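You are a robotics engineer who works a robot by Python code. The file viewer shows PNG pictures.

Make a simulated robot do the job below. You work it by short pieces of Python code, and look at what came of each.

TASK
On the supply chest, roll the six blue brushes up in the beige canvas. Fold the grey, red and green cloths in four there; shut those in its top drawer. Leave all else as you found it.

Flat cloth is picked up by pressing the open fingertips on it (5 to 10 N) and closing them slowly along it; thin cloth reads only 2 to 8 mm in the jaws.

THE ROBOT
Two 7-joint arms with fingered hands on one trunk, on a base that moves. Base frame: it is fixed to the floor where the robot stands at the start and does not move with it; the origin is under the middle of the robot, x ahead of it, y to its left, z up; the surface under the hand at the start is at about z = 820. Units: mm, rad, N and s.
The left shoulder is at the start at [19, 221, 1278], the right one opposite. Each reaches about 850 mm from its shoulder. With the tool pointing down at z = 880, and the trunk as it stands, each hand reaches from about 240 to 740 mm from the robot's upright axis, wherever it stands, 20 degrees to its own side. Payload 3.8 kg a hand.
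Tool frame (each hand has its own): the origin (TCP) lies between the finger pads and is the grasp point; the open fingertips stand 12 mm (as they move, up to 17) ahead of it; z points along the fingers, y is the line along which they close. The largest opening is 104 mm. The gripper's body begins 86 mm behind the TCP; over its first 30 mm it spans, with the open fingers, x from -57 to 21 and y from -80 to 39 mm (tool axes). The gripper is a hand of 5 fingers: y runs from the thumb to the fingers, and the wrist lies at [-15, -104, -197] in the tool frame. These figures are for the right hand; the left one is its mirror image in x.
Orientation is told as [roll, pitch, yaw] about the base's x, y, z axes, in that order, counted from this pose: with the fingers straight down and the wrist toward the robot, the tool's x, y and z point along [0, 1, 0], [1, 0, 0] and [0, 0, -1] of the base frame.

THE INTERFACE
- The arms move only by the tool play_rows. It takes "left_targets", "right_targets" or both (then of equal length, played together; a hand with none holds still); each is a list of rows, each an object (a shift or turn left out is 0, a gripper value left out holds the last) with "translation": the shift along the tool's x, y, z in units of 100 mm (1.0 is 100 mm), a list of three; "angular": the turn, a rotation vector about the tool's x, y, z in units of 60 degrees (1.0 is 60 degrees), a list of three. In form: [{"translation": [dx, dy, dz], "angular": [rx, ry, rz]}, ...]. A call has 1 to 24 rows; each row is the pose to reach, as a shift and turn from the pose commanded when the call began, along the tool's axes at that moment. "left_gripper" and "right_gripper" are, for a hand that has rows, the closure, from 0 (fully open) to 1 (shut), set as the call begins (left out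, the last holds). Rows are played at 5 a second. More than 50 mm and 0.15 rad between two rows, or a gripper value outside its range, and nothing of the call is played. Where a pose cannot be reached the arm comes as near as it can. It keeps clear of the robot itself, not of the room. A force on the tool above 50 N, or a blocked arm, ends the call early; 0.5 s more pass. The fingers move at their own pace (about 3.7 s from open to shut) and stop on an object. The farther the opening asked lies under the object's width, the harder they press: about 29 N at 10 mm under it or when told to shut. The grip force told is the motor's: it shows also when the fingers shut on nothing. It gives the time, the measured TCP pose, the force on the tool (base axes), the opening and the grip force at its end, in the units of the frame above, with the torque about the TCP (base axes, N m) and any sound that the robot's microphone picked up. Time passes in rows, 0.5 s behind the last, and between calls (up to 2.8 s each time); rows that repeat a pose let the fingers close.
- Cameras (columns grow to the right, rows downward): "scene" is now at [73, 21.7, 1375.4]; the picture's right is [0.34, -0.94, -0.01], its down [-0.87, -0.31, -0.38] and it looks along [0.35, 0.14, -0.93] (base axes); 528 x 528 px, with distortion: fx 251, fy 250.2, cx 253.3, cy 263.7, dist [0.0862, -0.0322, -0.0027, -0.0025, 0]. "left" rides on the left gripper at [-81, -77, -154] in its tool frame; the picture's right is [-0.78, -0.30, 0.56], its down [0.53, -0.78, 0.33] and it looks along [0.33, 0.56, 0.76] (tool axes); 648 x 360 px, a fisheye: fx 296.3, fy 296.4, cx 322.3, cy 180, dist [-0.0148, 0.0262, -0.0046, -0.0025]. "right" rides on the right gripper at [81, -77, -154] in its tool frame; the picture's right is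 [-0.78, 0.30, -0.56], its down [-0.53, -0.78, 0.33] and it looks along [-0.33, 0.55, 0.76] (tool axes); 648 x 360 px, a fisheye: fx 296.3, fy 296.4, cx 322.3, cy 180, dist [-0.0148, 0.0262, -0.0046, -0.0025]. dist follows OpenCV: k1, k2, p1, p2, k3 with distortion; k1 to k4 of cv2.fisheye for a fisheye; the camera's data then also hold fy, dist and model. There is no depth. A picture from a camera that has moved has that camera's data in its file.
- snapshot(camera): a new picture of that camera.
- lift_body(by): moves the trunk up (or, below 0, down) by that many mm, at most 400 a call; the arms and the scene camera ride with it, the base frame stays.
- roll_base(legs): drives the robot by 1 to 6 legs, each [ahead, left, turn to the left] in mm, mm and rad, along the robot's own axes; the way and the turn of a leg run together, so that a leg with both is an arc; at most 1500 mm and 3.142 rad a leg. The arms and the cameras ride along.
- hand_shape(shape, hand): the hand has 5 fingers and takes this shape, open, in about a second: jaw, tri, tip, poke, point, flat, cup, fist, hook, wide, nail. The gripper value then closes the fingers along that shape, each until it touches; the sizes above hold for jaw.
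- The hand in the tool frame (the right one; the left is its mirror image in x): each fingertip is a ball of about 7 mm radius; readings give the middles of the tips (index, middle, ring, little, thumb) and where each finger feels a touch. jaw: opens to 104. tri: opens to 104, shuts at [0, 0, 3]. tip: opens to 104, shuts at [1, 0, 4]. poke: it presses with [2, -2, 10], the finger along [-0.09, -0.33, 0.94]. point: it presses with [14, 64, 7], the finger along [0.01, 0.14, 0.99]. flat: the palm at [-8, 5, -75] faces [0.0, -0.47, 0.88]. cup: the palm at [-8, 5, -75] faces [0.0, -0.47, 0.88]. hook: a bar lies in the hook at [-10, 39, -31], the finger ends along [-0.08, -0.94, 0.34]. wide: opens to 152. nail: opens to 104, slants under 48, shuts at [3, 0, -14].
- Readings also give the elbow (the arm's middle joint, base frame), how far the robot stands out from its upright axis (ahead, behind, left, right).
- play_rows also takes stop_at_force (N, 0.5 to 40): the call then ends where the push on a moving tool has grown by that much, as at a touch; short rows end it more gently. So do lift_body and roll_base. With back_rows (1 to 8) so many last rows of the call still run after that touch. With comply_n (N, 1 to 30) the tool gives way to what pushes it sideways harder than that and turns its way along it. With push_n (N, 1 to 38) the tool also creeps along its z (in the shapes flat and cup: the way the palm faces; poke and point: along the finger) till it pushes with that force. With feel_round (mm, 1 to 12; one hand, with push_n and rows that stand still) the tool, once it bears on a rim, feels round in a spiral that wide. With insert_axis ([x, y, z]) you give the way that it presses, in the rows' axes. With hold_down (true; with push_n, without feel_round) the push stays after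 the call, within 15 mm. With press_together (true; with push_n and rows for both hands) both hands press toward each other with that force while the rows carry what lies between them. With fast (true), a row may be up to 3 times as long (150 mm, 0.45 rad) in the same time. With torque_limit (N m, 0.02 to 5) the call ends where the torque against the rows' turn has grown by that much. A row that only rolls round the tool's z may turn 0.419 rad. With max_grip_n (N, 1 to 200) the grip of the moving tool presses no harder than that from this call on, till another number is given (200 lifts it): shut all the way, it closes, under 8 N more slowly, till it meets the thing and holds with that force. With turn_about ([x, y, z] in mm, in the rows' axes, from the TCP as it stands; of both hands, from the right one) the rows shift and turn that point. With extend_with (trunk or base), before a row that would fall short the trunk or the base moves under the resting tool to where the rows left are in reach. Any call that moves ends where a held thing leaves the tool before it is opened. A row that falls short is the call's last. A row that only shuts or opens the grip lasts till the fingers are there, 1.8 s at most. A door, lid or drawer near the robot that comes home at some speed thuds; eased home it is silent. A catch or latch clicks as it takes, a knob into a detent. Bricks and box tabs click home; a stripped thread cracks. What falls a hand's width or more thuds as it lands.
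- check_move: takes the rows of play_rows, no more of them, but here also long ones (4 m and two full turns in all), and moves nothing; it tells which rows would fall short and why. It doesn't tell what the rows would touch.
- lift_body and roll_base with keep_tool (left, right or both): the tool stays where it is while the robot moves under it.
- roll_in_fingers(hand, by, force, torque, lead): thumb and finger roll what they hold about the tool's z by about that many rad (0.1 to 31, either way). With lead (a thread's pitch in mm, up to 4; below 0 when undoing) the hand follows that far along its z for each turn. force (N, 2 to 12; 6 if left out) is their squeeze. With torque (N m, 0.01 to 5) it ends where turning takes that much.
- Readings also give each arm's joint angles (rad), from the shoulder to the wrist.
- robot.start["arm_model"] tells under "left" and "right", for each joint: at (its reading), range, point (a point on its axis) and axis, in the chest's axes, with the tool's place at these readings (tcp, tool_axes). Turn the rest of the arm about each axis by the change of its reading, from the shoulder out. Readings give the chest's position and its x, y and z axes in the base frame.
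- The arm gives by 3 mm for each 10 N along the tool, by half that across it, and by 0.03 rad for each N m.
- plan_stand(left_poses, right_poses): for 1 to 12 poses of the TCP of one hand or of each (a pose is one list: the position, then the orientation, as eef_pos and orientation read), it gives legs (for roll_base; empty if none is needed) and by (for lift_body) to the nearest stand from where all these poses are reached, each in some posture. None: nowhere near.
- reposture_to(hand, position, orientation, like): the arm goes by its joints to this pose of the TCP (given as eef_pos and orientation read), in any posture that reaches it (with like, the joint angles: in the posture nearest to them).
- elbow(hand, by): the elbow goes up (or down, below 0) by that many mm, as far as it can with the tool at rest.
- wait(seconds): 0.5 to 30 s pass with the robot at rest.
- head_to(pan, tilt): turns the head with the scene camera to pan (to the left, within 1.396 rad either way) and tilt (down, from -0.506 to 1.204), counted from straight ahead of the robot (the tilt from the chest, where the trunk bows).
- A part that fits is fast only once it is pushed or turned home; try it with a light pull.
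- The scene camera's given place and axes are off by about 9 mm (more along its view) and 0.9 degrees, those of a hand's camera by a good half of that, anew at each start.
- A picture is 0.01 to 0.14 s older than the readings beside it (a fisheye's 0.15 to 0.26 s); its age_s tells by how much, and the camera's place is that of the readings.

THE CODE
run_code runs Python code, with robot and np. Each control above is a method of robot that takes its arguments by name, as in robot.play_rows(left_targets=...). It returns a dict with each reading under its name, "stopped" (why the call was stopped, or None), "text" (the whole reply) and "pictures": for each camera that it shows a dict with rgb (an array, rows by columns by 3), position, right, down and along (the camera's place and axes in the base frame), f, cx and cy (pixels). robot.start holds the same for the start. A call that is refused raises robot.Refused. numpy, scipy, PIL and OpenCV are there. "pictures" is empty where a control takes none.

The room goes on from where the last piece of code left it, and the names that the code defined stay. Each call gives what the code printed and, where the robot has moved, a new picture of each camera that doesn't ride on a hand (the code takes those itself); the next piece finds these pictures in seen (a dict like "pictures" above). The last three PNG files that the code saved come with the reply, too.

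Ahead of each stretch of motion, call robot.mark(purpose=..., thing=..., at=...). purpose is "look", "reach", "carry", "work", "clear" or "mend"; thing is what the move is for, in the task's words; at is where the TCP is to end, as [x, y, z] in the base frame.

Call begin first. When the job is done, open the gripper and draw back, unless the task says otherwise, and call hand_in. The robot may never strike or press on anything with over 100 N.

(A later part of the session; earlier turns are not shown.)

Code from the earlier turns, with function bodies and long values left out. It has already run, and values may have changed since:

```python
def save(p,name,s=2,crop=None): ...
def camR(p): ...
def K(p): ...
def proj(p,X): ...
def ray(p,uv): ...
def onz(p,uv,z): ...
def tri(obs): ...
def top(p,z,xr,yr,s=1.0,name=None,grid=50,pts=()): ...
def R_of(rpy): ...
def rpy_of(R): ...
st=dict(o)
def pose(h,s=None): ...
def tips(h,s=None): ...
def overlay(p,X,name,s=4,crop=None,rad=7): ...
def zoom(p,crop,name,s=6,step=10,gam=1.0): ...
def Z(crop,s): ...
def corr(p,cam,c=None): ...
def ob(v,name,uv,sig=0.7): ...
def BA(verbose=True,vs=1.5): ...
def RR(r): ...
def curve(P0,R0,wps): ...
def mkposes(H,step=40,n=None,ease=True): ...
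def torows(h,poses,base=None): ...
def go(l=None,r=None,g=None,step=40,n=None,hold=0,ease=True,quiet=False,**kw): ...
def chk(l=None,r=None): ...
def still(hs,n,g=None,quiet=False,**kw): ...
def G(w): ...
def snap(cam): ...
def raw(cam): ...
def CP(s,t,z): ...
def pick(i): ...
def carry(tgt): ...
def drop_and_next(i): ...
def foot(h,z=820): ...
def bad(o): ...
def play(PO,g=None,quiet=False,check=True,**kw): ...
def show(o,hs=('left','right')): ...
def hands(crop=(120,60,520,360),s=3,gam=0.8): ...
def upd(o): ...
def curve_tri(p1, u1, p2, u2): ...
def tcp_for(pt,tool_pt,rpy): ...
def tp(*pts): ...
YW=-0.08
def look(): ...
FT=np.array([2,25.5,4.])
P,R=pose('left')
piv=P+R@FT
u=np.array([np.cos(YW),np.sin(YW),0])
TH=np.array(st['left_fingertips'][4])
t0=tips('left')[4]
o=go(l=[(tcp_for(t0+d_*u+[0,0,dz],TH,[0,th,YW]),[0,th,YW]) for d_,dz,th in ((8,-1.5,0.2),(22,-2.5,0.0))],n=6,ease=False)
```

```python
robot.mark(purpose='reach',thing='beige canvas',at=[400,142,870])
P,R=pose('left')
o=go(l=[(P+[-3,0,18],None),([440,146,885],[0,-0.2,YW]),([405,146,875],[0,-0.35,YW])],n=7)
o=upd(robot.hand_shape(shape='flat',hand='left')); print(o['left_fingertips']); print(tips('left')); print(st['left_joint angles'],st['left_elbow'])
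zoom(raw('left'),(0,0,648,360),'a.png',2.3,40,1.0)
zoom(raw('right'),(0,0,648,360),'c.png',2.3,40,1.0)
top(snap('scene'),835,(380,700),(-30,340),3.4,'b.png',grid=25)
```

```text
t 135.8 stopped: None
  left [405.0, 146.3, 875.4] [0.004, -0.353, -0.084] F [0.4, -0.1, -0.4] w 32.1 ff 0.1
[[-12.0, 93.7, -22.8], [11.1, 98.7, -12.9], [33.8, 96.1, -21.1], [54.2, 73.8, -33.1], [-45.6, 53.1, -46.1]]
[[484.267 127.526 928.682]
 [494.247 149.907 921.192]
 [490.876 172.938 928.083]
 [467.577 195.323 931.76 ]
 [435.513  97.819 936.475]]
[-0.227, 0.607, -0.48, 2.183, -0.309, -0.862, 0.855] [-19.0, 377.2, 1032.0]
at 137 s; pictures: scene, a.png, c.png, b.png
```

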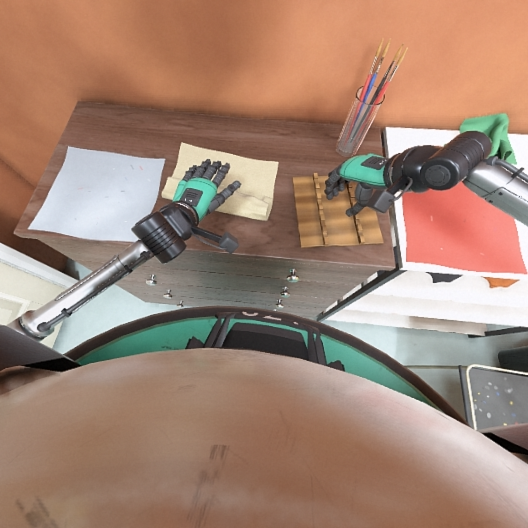

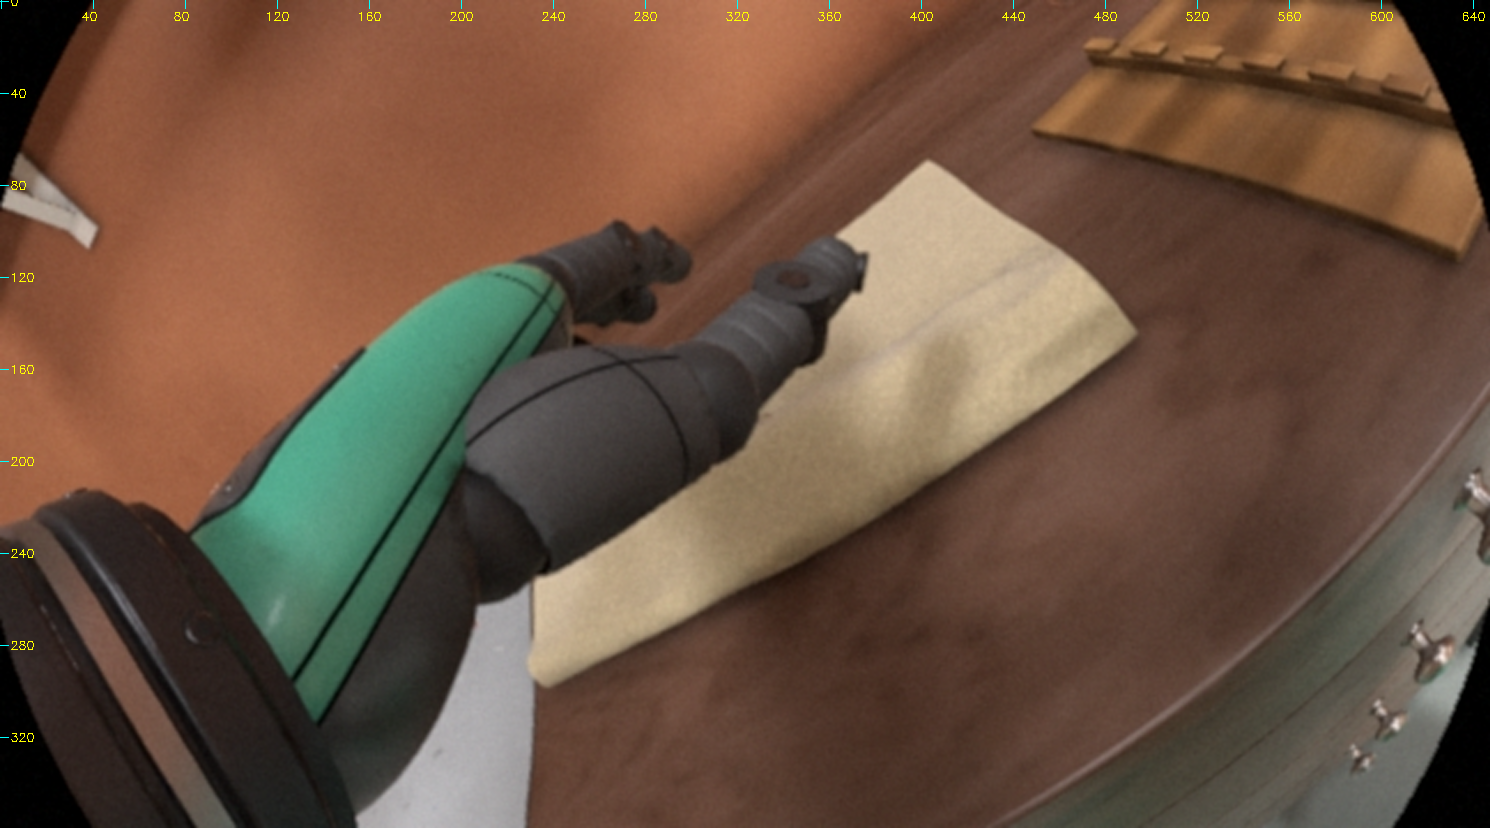

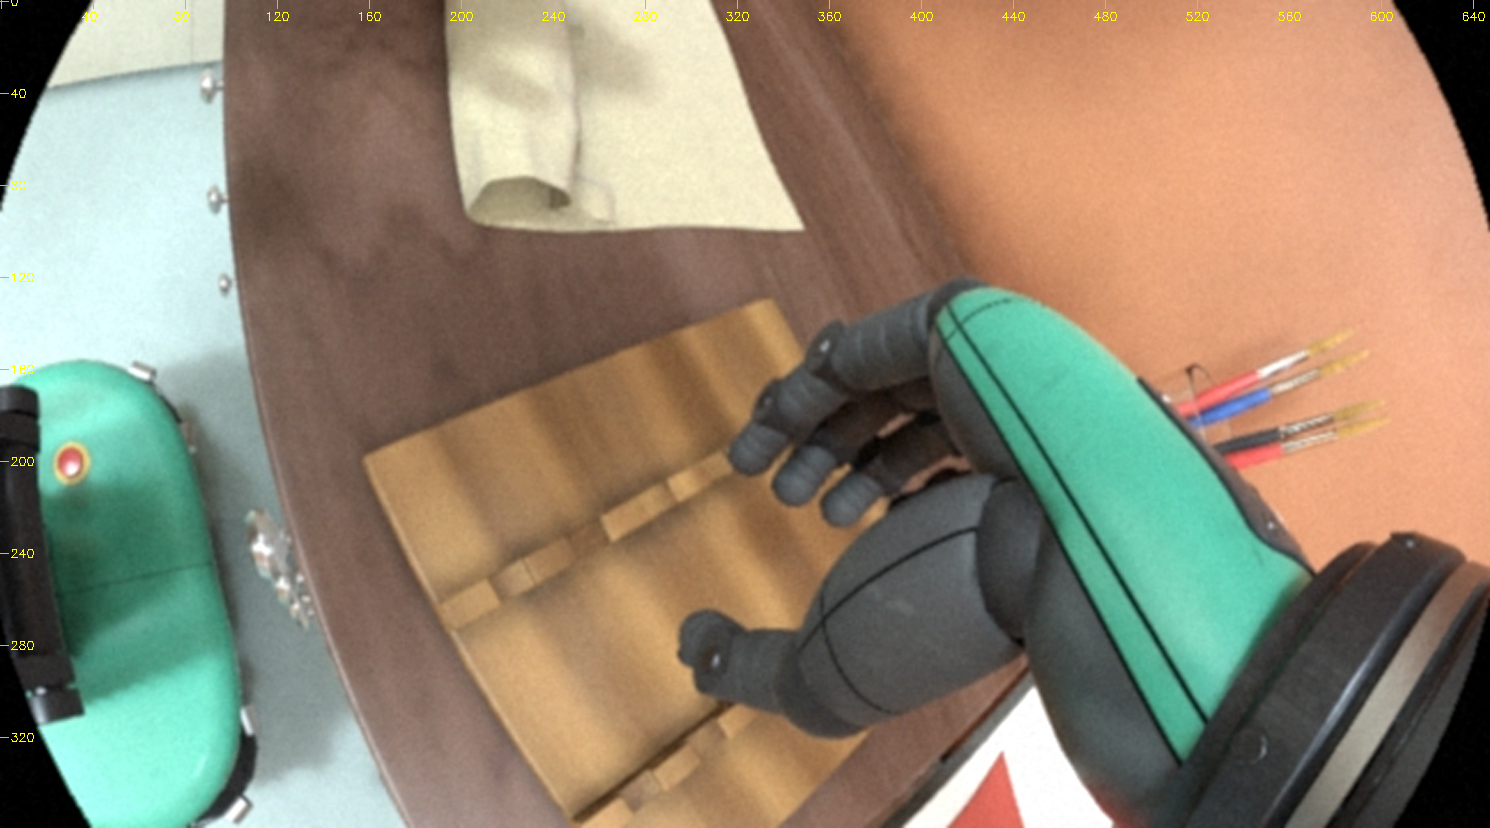

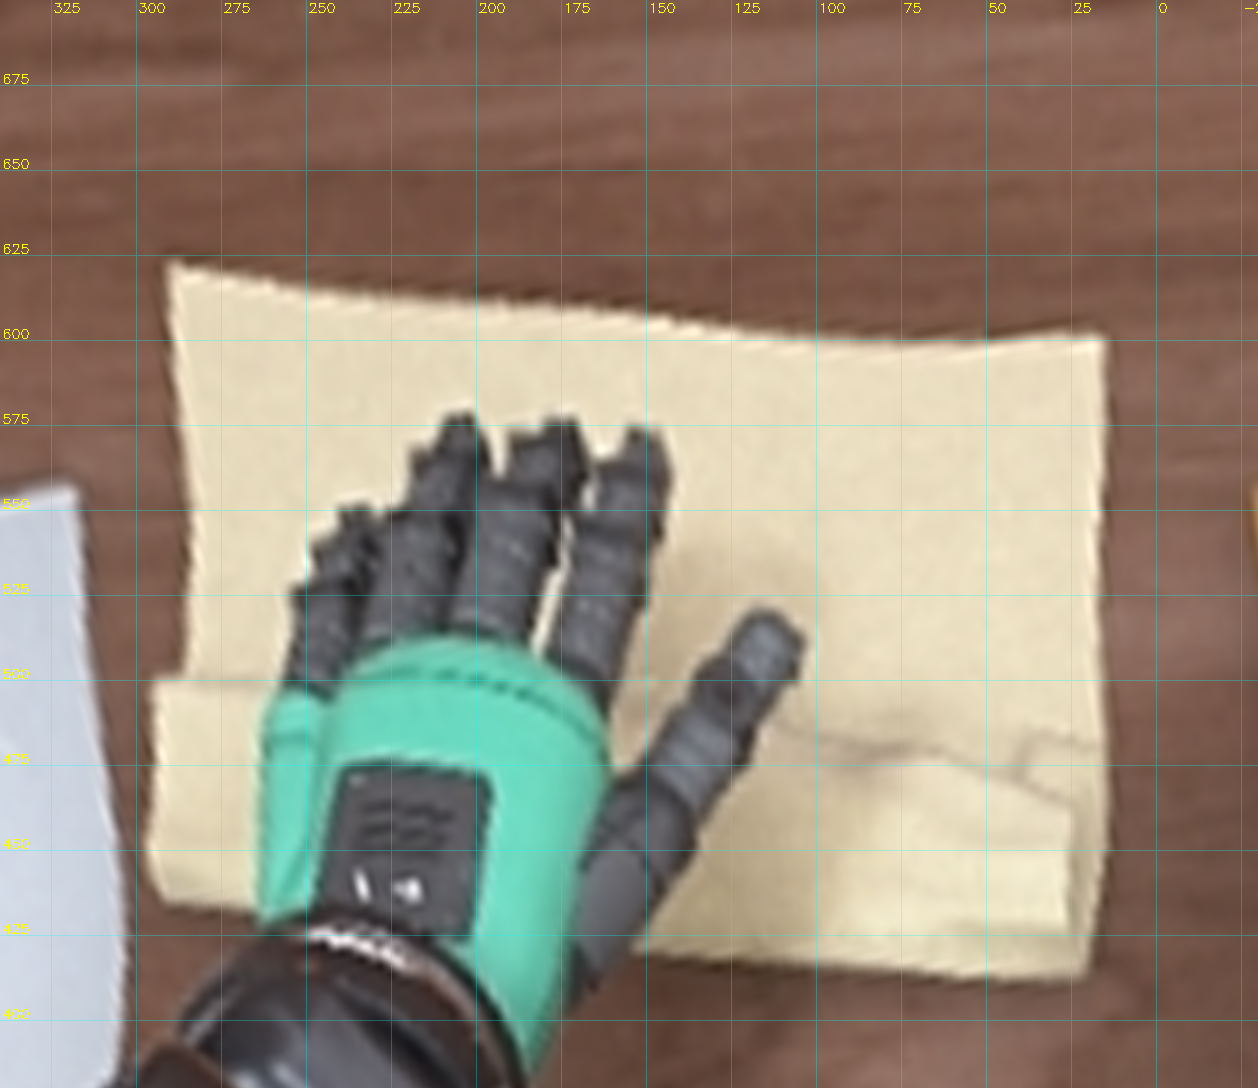

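```python
MF=np.array(st['left_fingertips'][1]); q=[0,-0.49,YW]
robot.mark(purpose='reach',thing='beige canvas',at=tcp_for([486,158,842],MF,q).tolist())
o=go(l=[(tcp_for([488,156,880],MF,q),q),(tcp_for([486,158,848],MF,q),q)],n=5)
F0=np.array(o['left_force'])
o=still(['left'],5,push_n=3); print(tips('left'),o['left_torque'])
def look2():
    zoom(raw('left'),(200,40,648,340),'a.png',3.2,20,1.4)
    zoom(raw('right'),(140,0,400,140),'c.png',5,20,1.8)
    top(snap('scene'),830,(380,700),(-30,340),3.4,'b.png',grid=25)
look2()
```

```text
t 138.1 stopped: None
  left [403.6, 152.3, 790.1] [-0.002, -0.485, -0.08] F [0.2, 0.1, -0.2] w 96.0 ff 0.1
t 139.5 stopped: None
  left [404.0, 153.0, 783.1] [0.0, -0.485, -0.082] F [0.2, -0.1, -0.1] w 96.0 ff 0.0
  * left_mean force [0.27, 0.03, -0.2]
[[476.166 135.831 849.437]
 [489.126 156.941 849.229]
 [482.213 180.185 850.473]
 [457.819 203.562 851.12 ]
 [429.167 109.894 850.853]] [0.01, 0.0, 0.01]
at 139 s; pictures: scene, a.png, c.png, b.png
```

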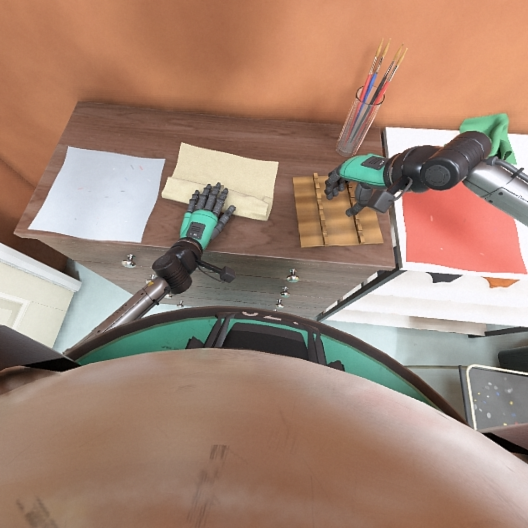

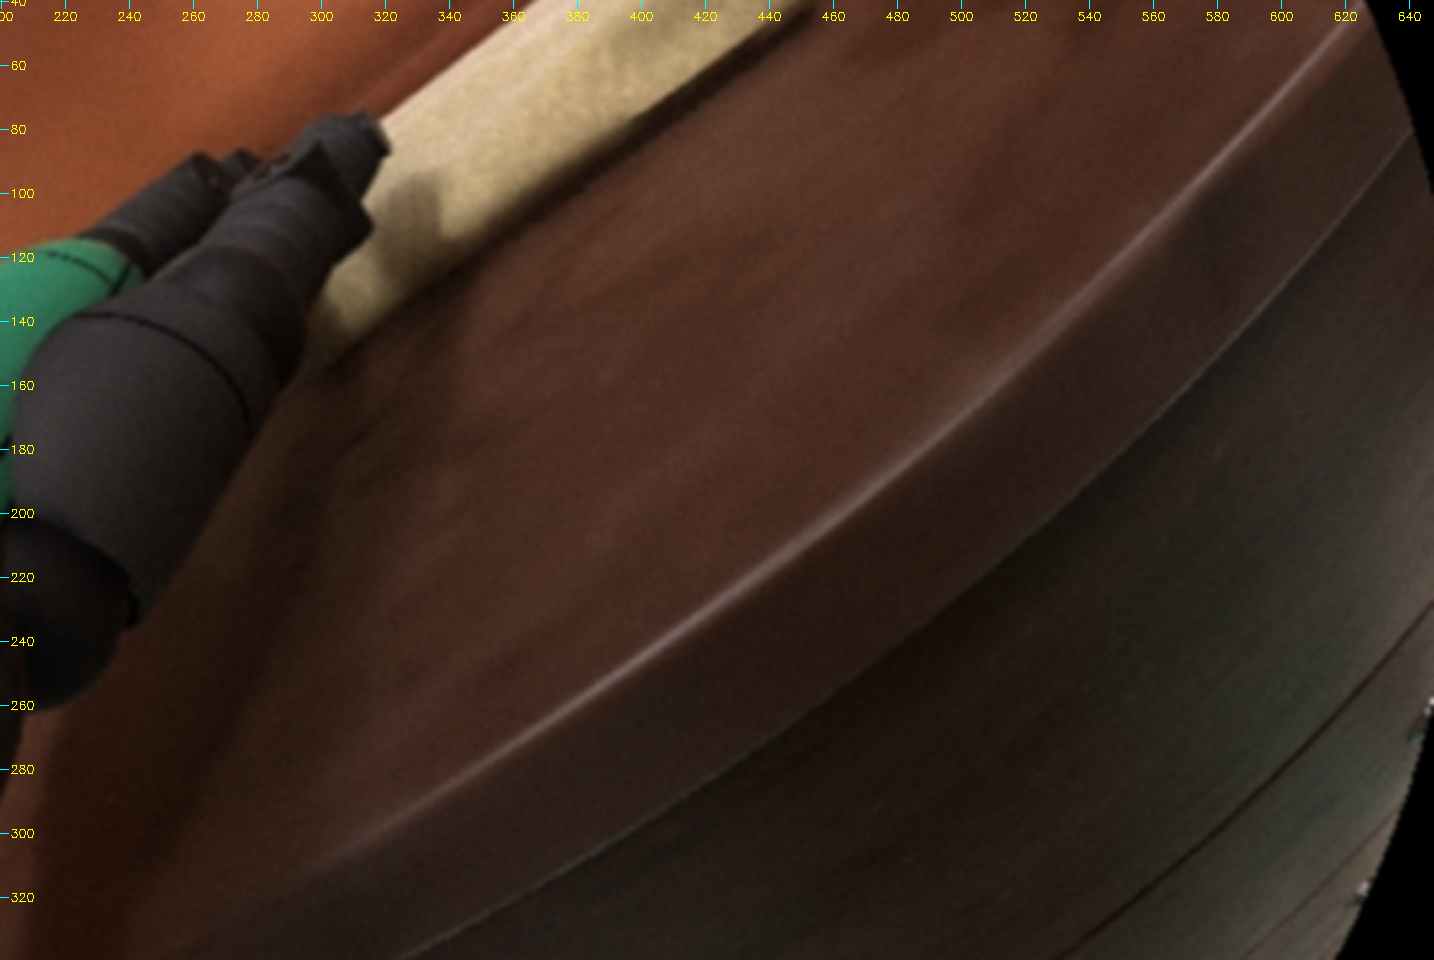

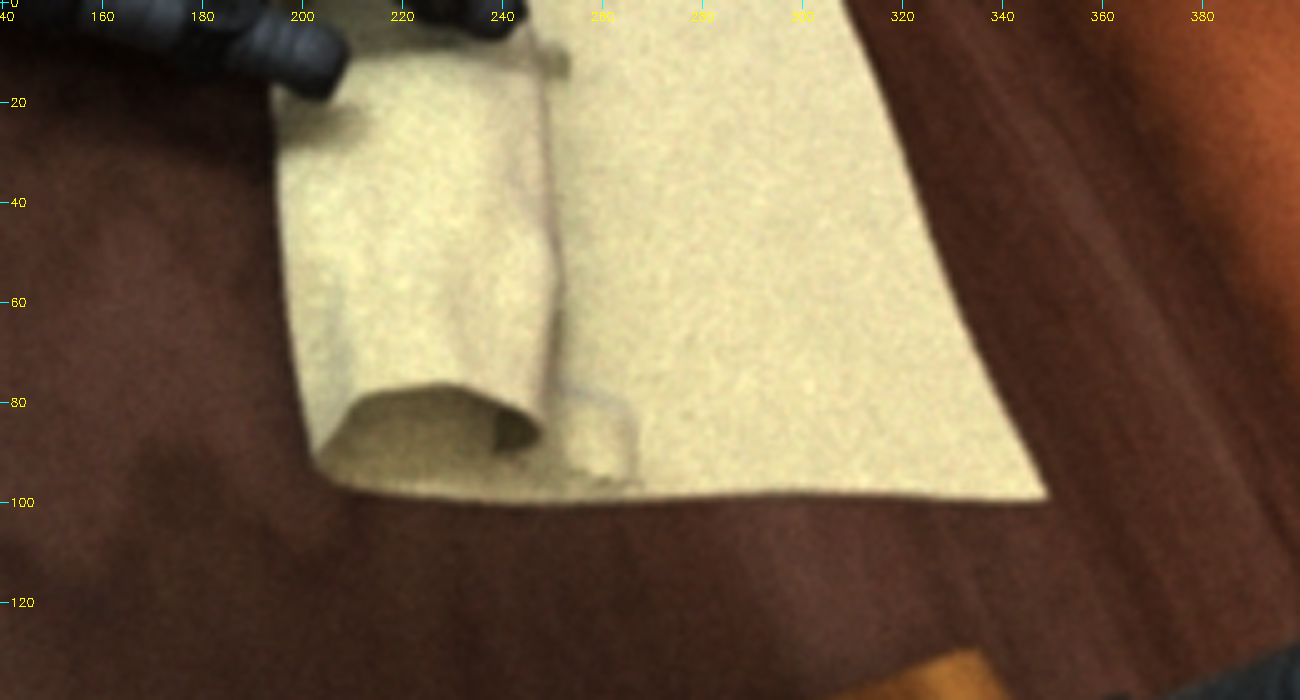

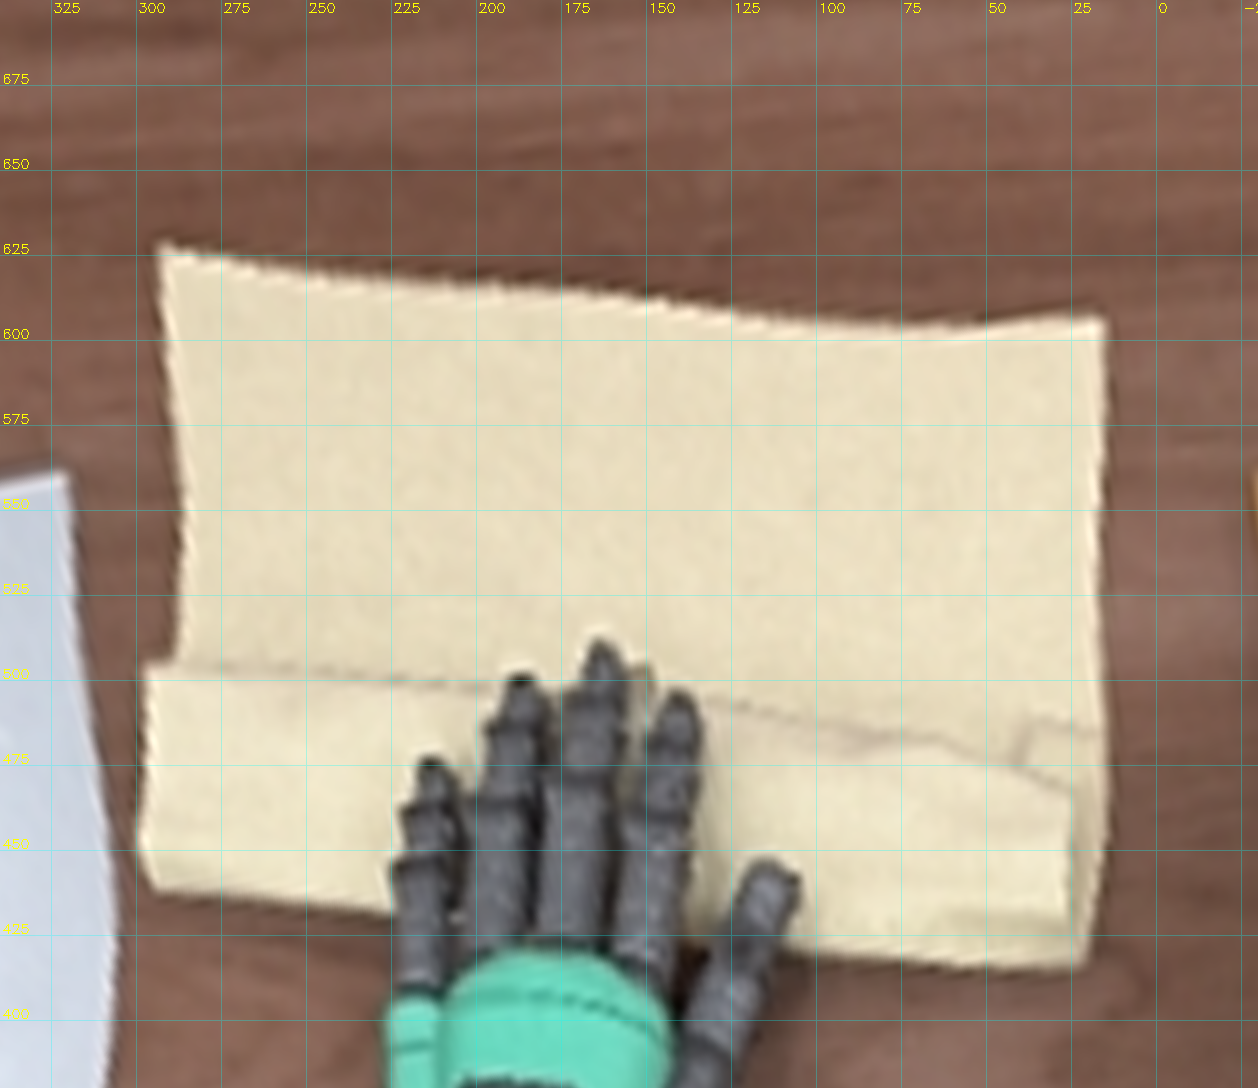

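```python
o=still(['left'],6,push_n=3); print(tips('left')[:,2],o['left_torque'])
P,R=pose('left')
if o['left_force'][2]>1.5:
    robot.mark(purpose='work',thing='beige canvas',at=(P+45*u).tolist())
    o=go(l=[(P+45*u,None)],n=12,ease=False,push_n=3); print(tips('left')[:,2],o['left_torque'])
look2()
```

```text
t 141.4 stopped: None
  left [403.9, 152.7, 777.5] [-0.002, -0.492, -0.08] F [1.2, 0.2, 2.1] w 0.0 ff 0.1
  * left_mean force [0.58, 0.11, 0.89]
  * left_touch [None, None, [31.4, 89.6, -25.0], None, None]
[846.213 844.2   845.683 845.768 845.524] [-0.01, -0.09, 0.01]
t 144.4 stopped: None
  left [449.0, 148.7, 773.2] [-0.009, -0.494, -0.079] F [-0.1, 0.4, 4.8] w 96.0 ff 0.1
[839.535 840.    840.245 841.227 843.124] [-0.22, -0.08, -0.01]
at 145 s; pictures: scene, a.png, c.png, b.png
```

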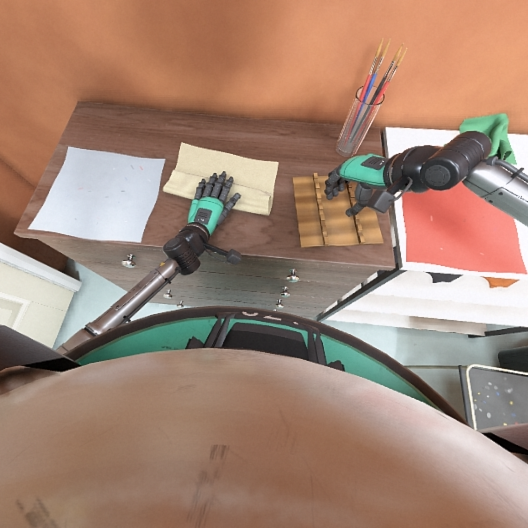

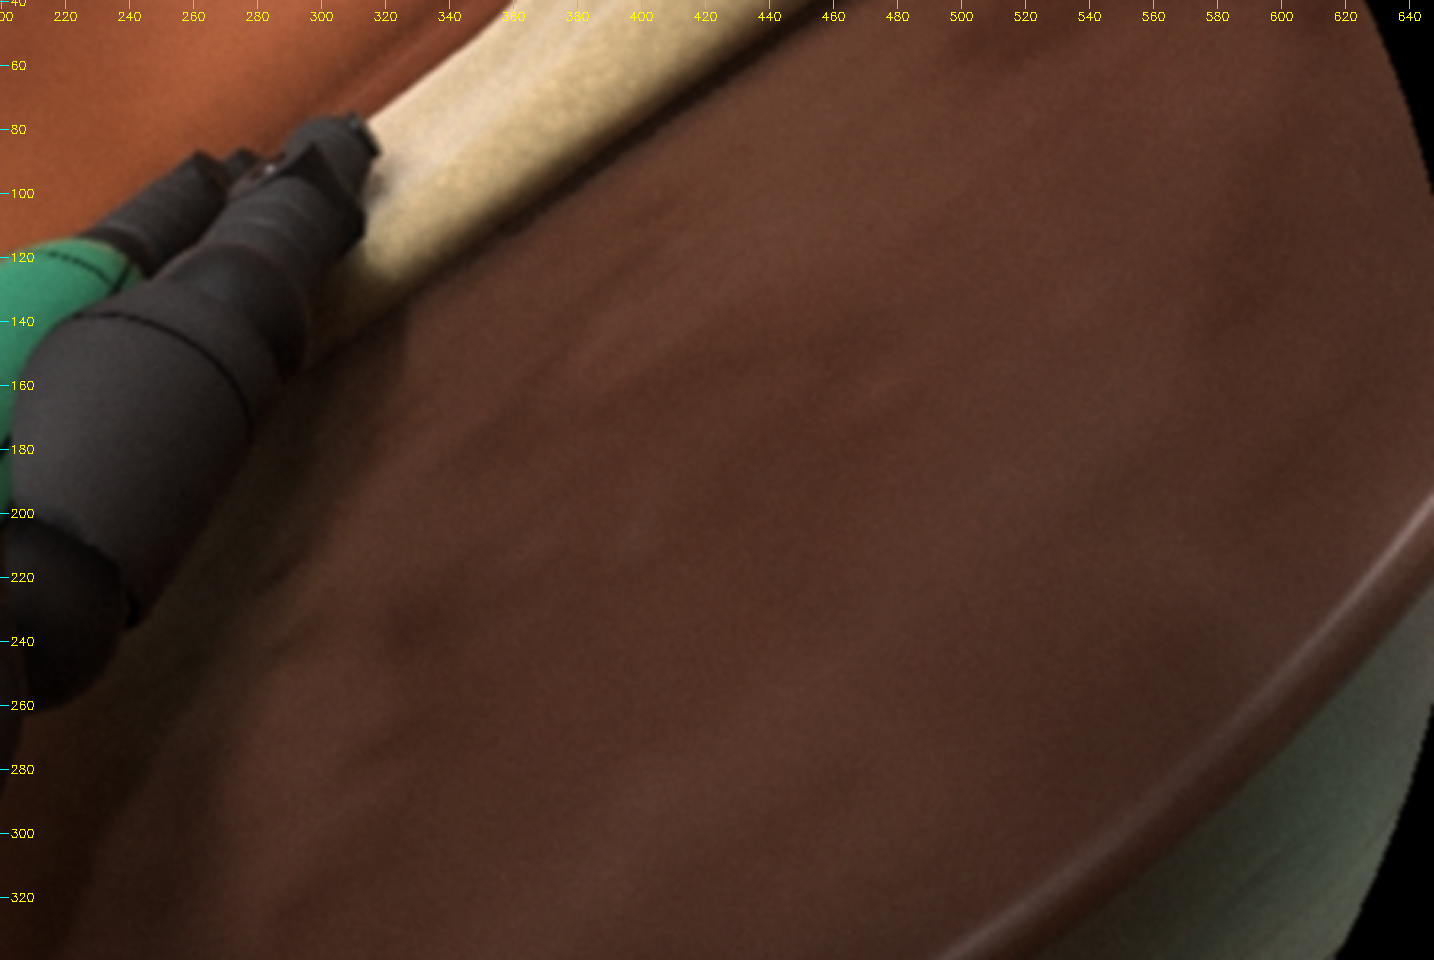

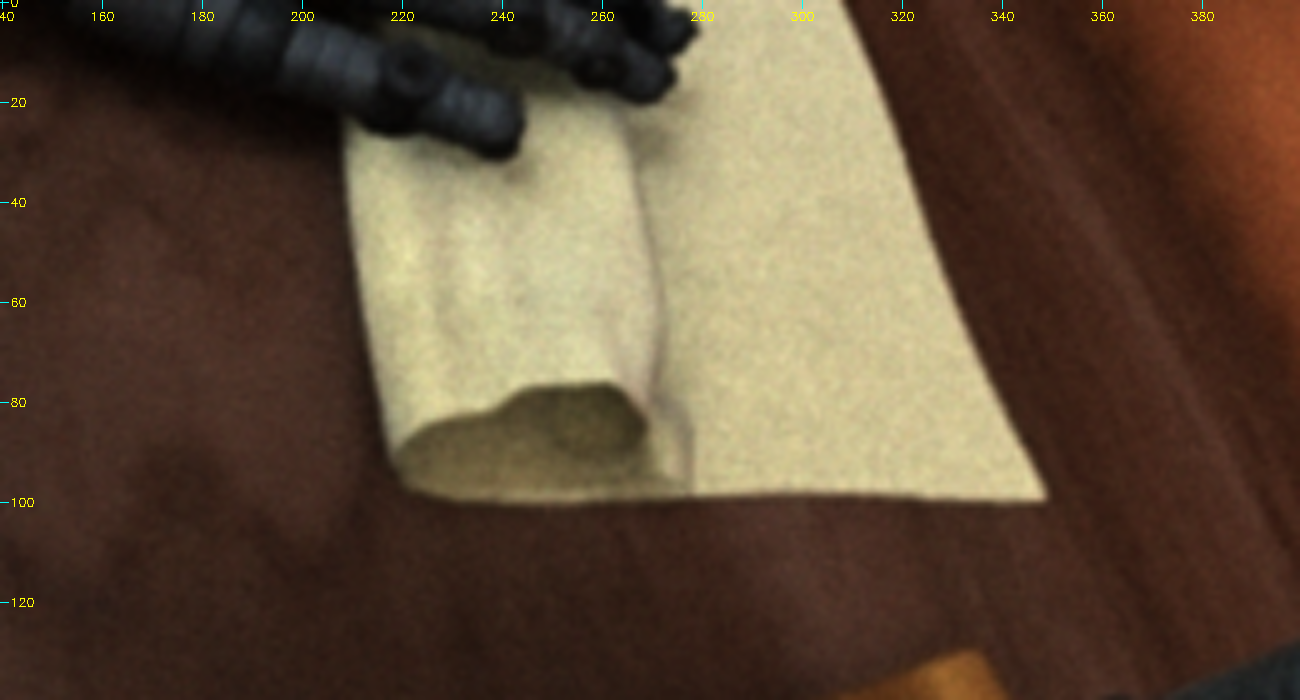

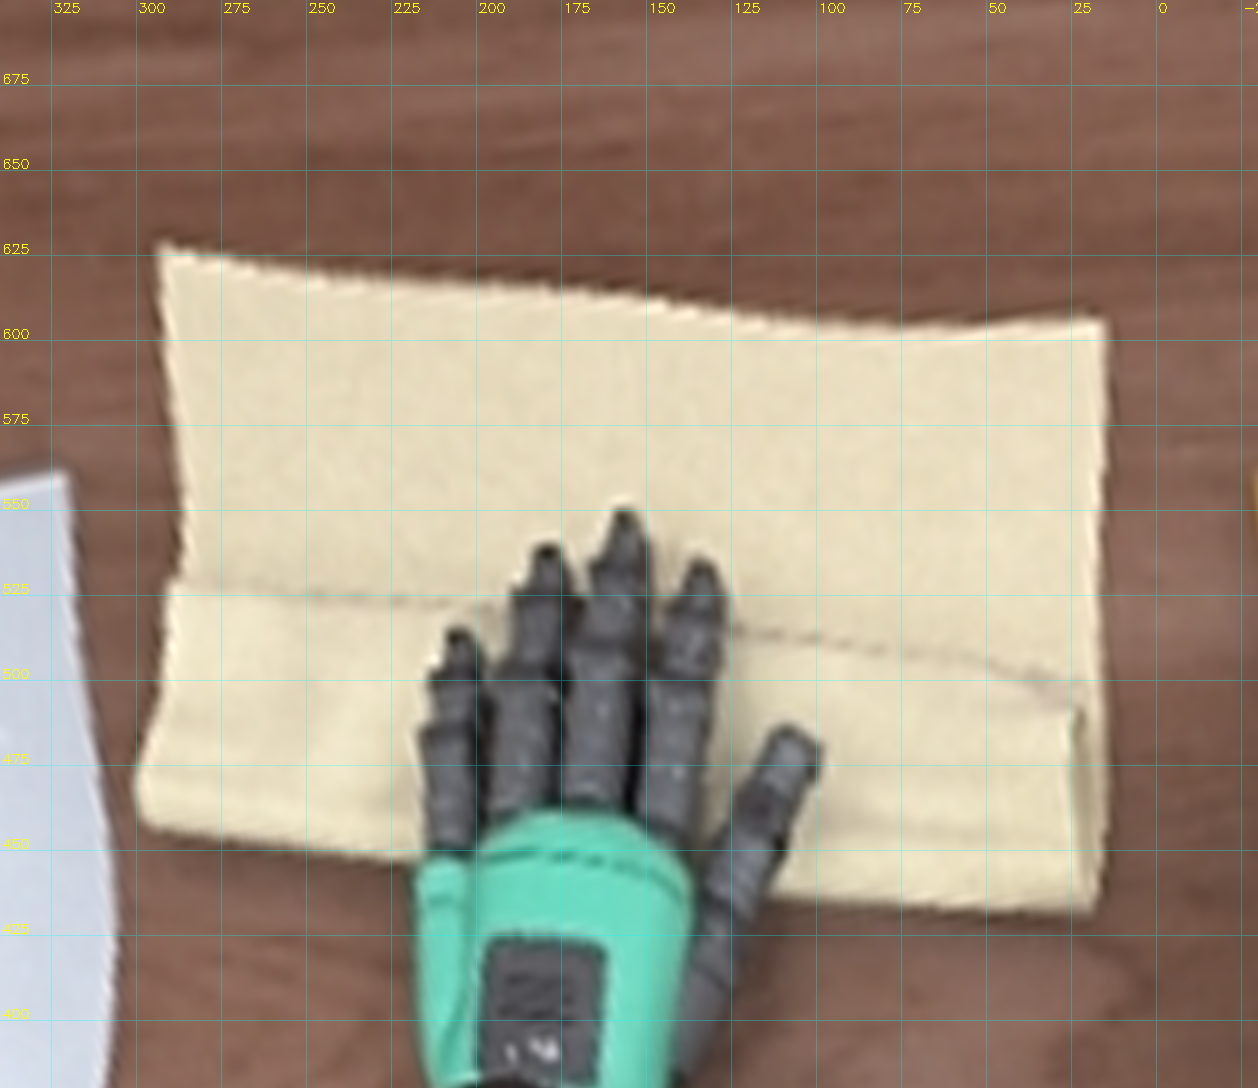

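```python
P,R=pose('left'); CPt=np.array([11,75,-27.]); c0=P+R@CPt
robot.mark(purpose='work',thing='beige canvas',at=(P+30*u).tolist())
o=go(l=[(tcp_for(c0+d_*u,CPt,q_),q_) for d_,q_ in ((10,[-0.04,-0.45,YW]),(30,[-0.04,-0.44,YW]))],n=9,ease=False,push_n=3); print(tips('left')[:,2],o['left_torque'])
look2()
```

```text
t 147.5 stopped: None
  left [475.7, 146.7, 774.0] [-0.026, -0.447, -0.084] F [-0.1, -0.2, 2.5] w 96.0 ff 0.1
[837.008 836.609 836.925 838.795 841.807] [0.13, -0.25, 0.01]
at 149 s; pictures: scene, a.png, c.png, b.png
```

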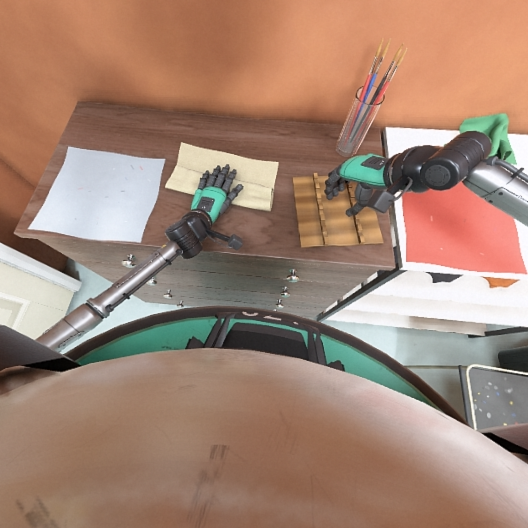

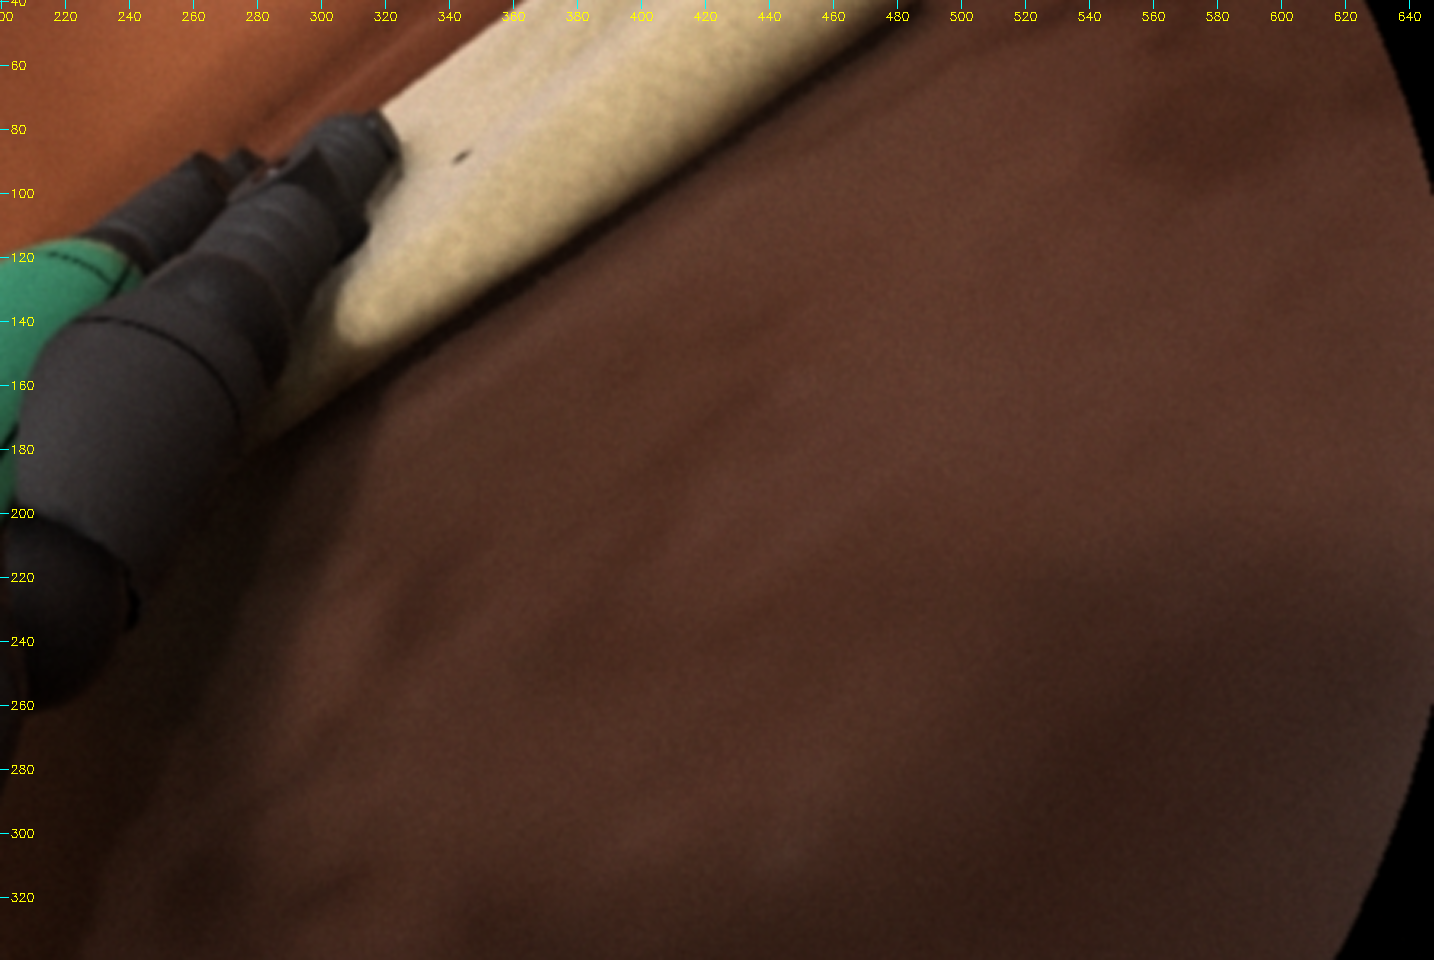

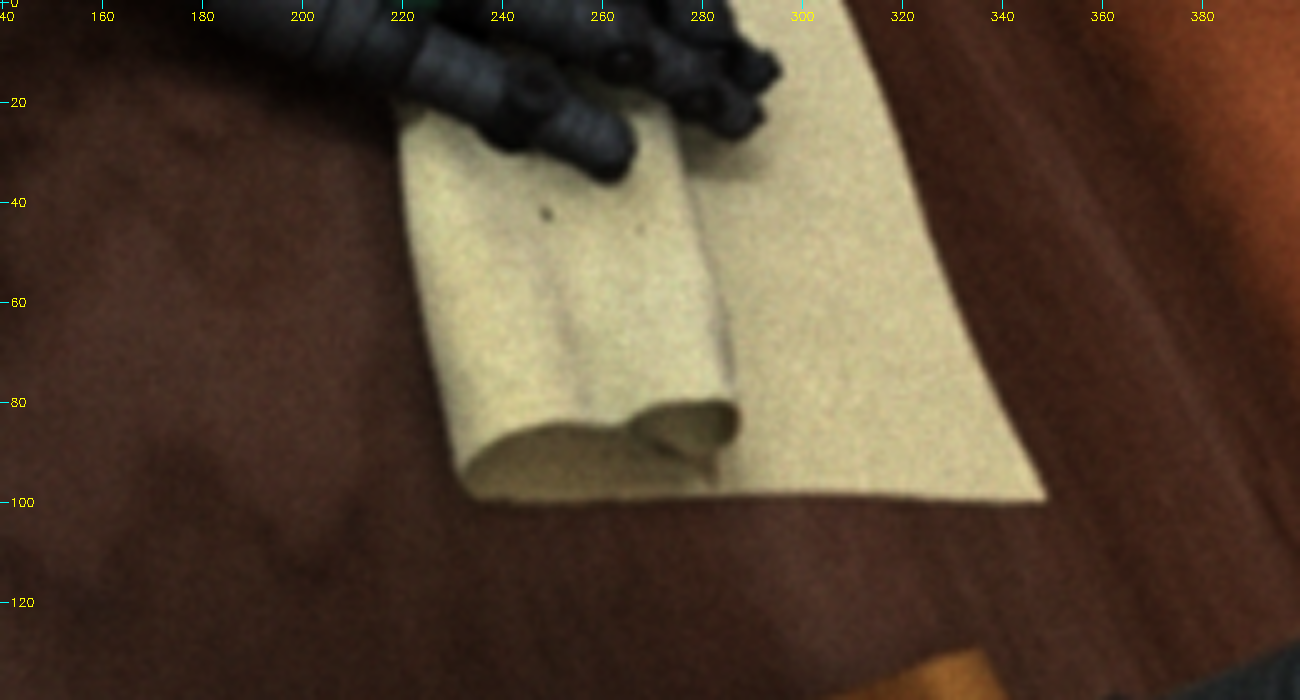

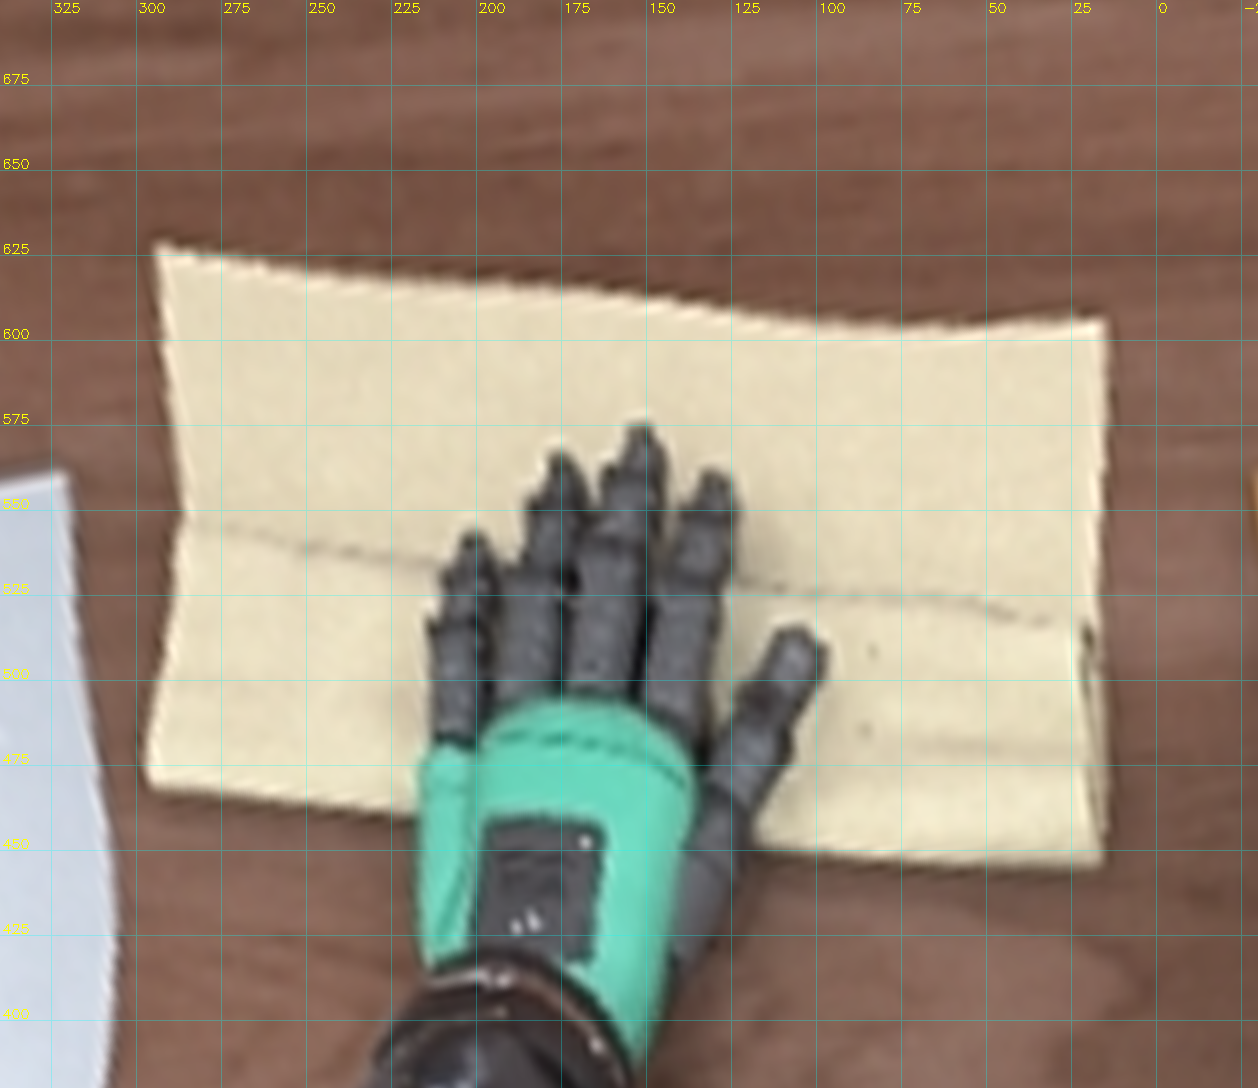

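```python
P,R=pose('left')
robot.mark(purpose='reach',thing='beige canvas',at=[600,92,845])
o=go(l=[(P+[0,0,25],None),([480,150,835],[0,-0.25,YW]),([487,153,868],[0,0.03,YW])],r=[([470,-100,900],[0,0,1.0]),([560,10,885],[0,0,1.4])],g={'right':0.0},n=9)
o=upd(robot.hand_shape(shape='jaw',hand='left'))
o=go(l=[([488,153,850],[0,0.05,YW])],r=[([595,80,868],[0,0.0,1.5]),([600,92,846],[0,0.01,1.51])],n=7,g=0.0)
print(tips('left')); print(tips('right'))
overlay(snap('left'),np.r_[tips('left'),foot('left',821)],'a.png',2.3,rad=2)
overlay(snap('right'),np.r_[tips('right'),foot('right',821)],'c.png',2.3,rad=2)
```

```text
Traceback (most recent call last):
  File "code50", line 4, in <module>
    o=go(l=[(P+[0,0,25],None),([480,150,835],[0,-0.25,YW]),([487,153,868],[0,0.03,YW])],r=[([470,-100,900],[0,0,1.0]),([560,10,885],[0,0,1.4])],g={'right':0.0},n=9)
  File "code7", line 54, in go
    PO=mkposes(H,step,n,ease)
  File "code7", line 23, in mkposes
    d=np.max([c[2] for c in C.values()],axis=0); u=np.r_[0,np.cumsum(d)]
ValueError: setting an array element with a sequence. The requested array has an inhomogeneous shape after 1 dimensions. The detected shape was (2,) + inhomogeneous part.
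at 149 s; pictures: none, as the robot has not moved
```

```python
P,R=pose('left'); PR,RR_=pose('right')
robot.mark(purpose='reach',thing='beige canvas',at=[600,92,845])
o=go(l=[(P+[0,0,25],None),([480,150,835],[0,-0.25,YW]),([487,153,868],[0,0.03,YW])],r=[(PR+[10,12,0],[0,0,0.88]),([500,-65,897],[0,0,1.15]),([560,10,885],[0,0,1.4])],g={'right':0.0},n=9)
o=upd(robot.hand_shape(shape='jaw',hand='left'))
o=go(l=[([487.5,153,860],[0,0.04,YW]),([488,153,850],[0,0.05,YW])],r=[([595,80,868],[0,0.0,1.5]),([600,92,846],[0,0.01,1.51])],n=7,g=0.0)
print(tips('left')); print(tips('right'))
overlay(snap('left'),np.r_[tips('left'),foot('left',821)],'a.png',2.3,rad=2)
overlay(snap('right'),np.r_[tips('right'),foot('right',821)],'c.png',2.3,rad=2)
```

```text
t 151.3 stopped: None
  left [488.0, 153.7, 865.8] [-0.009, 0.04, -0.08] F [0.2, 0.2, -0.5] w 96.0 ff 0.2
  right [560.4, 10.0, 884.7] [-0.002, -0.005, 1.4] F [0.1, -0.2, 0.1] w 99.4 ff 0.0
Traceback (most recent call last):
  File "code51", line 6, in <module>
    o=go(l=[([487.5,153,860],[0,0.04,YW]),([488,153,850],[0,0.05,YW])],r=[([595,80,868],[0,0.0,1.5]),([600,92,846],[0,0.01,1.51])],n=7,g=0.0)
  File "code7", line 56, in go
    return play(PO,g,quiet,**kw)
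  File "code20", line 9, in play
    if 'short' in t or 'out of' in t: raise RuntimeError('check: '+t)
                                      ^^^^^^^^^^^^^^^^^^^^^^^^^^^^^^^
RuntimeError: check: right hand would fall short: row 3, 4, 5, 6, 7 (row 3: the arm is stretched; short by 5.0 mm and 0.0 rad; the last pose is in reach with the trunk moved by -200.0 mm; with extend_with the robot looks for a place from which the rows are in reach)
left fingertips at the last pose, as now bent (base frame): [[547.0, 142.0, 845.0], [550.0, 159.0, 844.0], [556.0, 176.0, 849.0], [552.0, 193.0, 868.0], [434.0, 149.0, 849.0]]
right fingertips at the last pose, as now bent (base frame): [[597.0, 151.0, 842.0], [614.0, 150.0, 841.0], [631.0, 150.0, 844.0], [646.0, 147.0, 863.0], [596.0, 33.0, 844.0]]
at 152 s; pictures: scene
```

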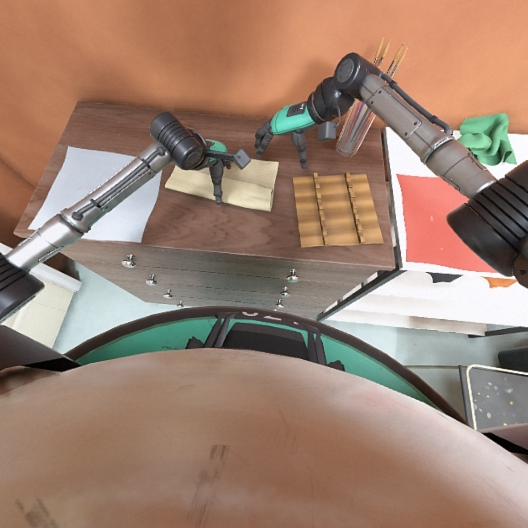

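```python
Sb=snap('scene'); print('door foot',onz(Sb,[(80,287),(0,255)],0))
robot.mark(purpose='reach',thing='beige canvas',at=[600,92,846])
o=upd(robot.roll_base(legs=[[0,150,0]],keep_tool='both')); show(o); print(o['robot x, y, heading'],o['stands out'])
o=go(l=[([487.5,153,860],[0,0.04,YW]),([488,153,850],[0,0.05,YW])],r=[([595,80,868],[0,0.0,1.5]),([600,92,846],[0,0.01,1.51])],n=7,g=0.0)
print(tips('left')); print(tips('right'))
overlay(snap('left'),np.r_[tips('left'),foot('left',821)],'a.png',2.3,rad=2)
overlay(snap('right'),np.r_[tips('right'),foot('right',821)],'c.png',2.3,rad=2)
top(snap('scene'),821,(280,720),(-280,400),2,'b.png')
```

```text
door foot [[ 340.642  989.761    0.   ]
 [ 450.914 1482.992    0.   ]]
t 155.9 stopped: None
  left [487.6, 152.9, 865.4] [-0.009, 0.04, -0.08] F [0.1, 0.3, -0.5] w 103.5 ff 0.0
  right [560.5, 9.3, 885.3] [-0.004, 0.0, 1.398] F [0.2, -0.3, -0.3] w 99.4 ff 0.1
[-0.3, 151.8, -0.001] [630.0, 320.0, 330.0, 420.0]
Traceback (most recent call last):
  File "code52", line 5, in <module>
    o=go(l=[([487.5,153,860],[0,0.04,YW]),([488,153,850],[0,0.05,YW])],r=[([595,80,868],[0,0.0,1.5]),([600,92,846],[0,0.01,1.51])],n=7,g=0.0)
  File "code7", line 56, in go
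    return play(PO,g,quiet,**kw)
  File "code20", line 9, in play
    if 'short' in t or 'out of' in t: raise RuntimeError('check: '+t)
                                      ^^^^^^^^^^^^^^^^^^^^^^^^^^^^^^^
RuntimeError: check: right hand would fall short: row 6, 7 (row 6: the arm is stretched; short by 15.0 mm and 0.0 rad; the last pose is in reach with the trunk moved by -150.0 mm; with extend_with the robot looks for a place from which the rows are in reach)
left fingertips at the last pose, as now bent (base frame): [[545.0, 143.0, 845.0], [547.0, 159.0, 844.0], [550.0, 175.0, 848.0], [546.0, 191.0, 866.0], [428.0, 158.0, 851.0]]
right fingertips at the last pose, as now bent (base frame): [[597.0, 152.0, 842.0], [614.0, 151.0, 841.0], [631.0, 151.0, 845.0], [646.0, 147.0, 864.0], [596.0, 34.0, 845.0]]
at 156 s; pictures: scene
```

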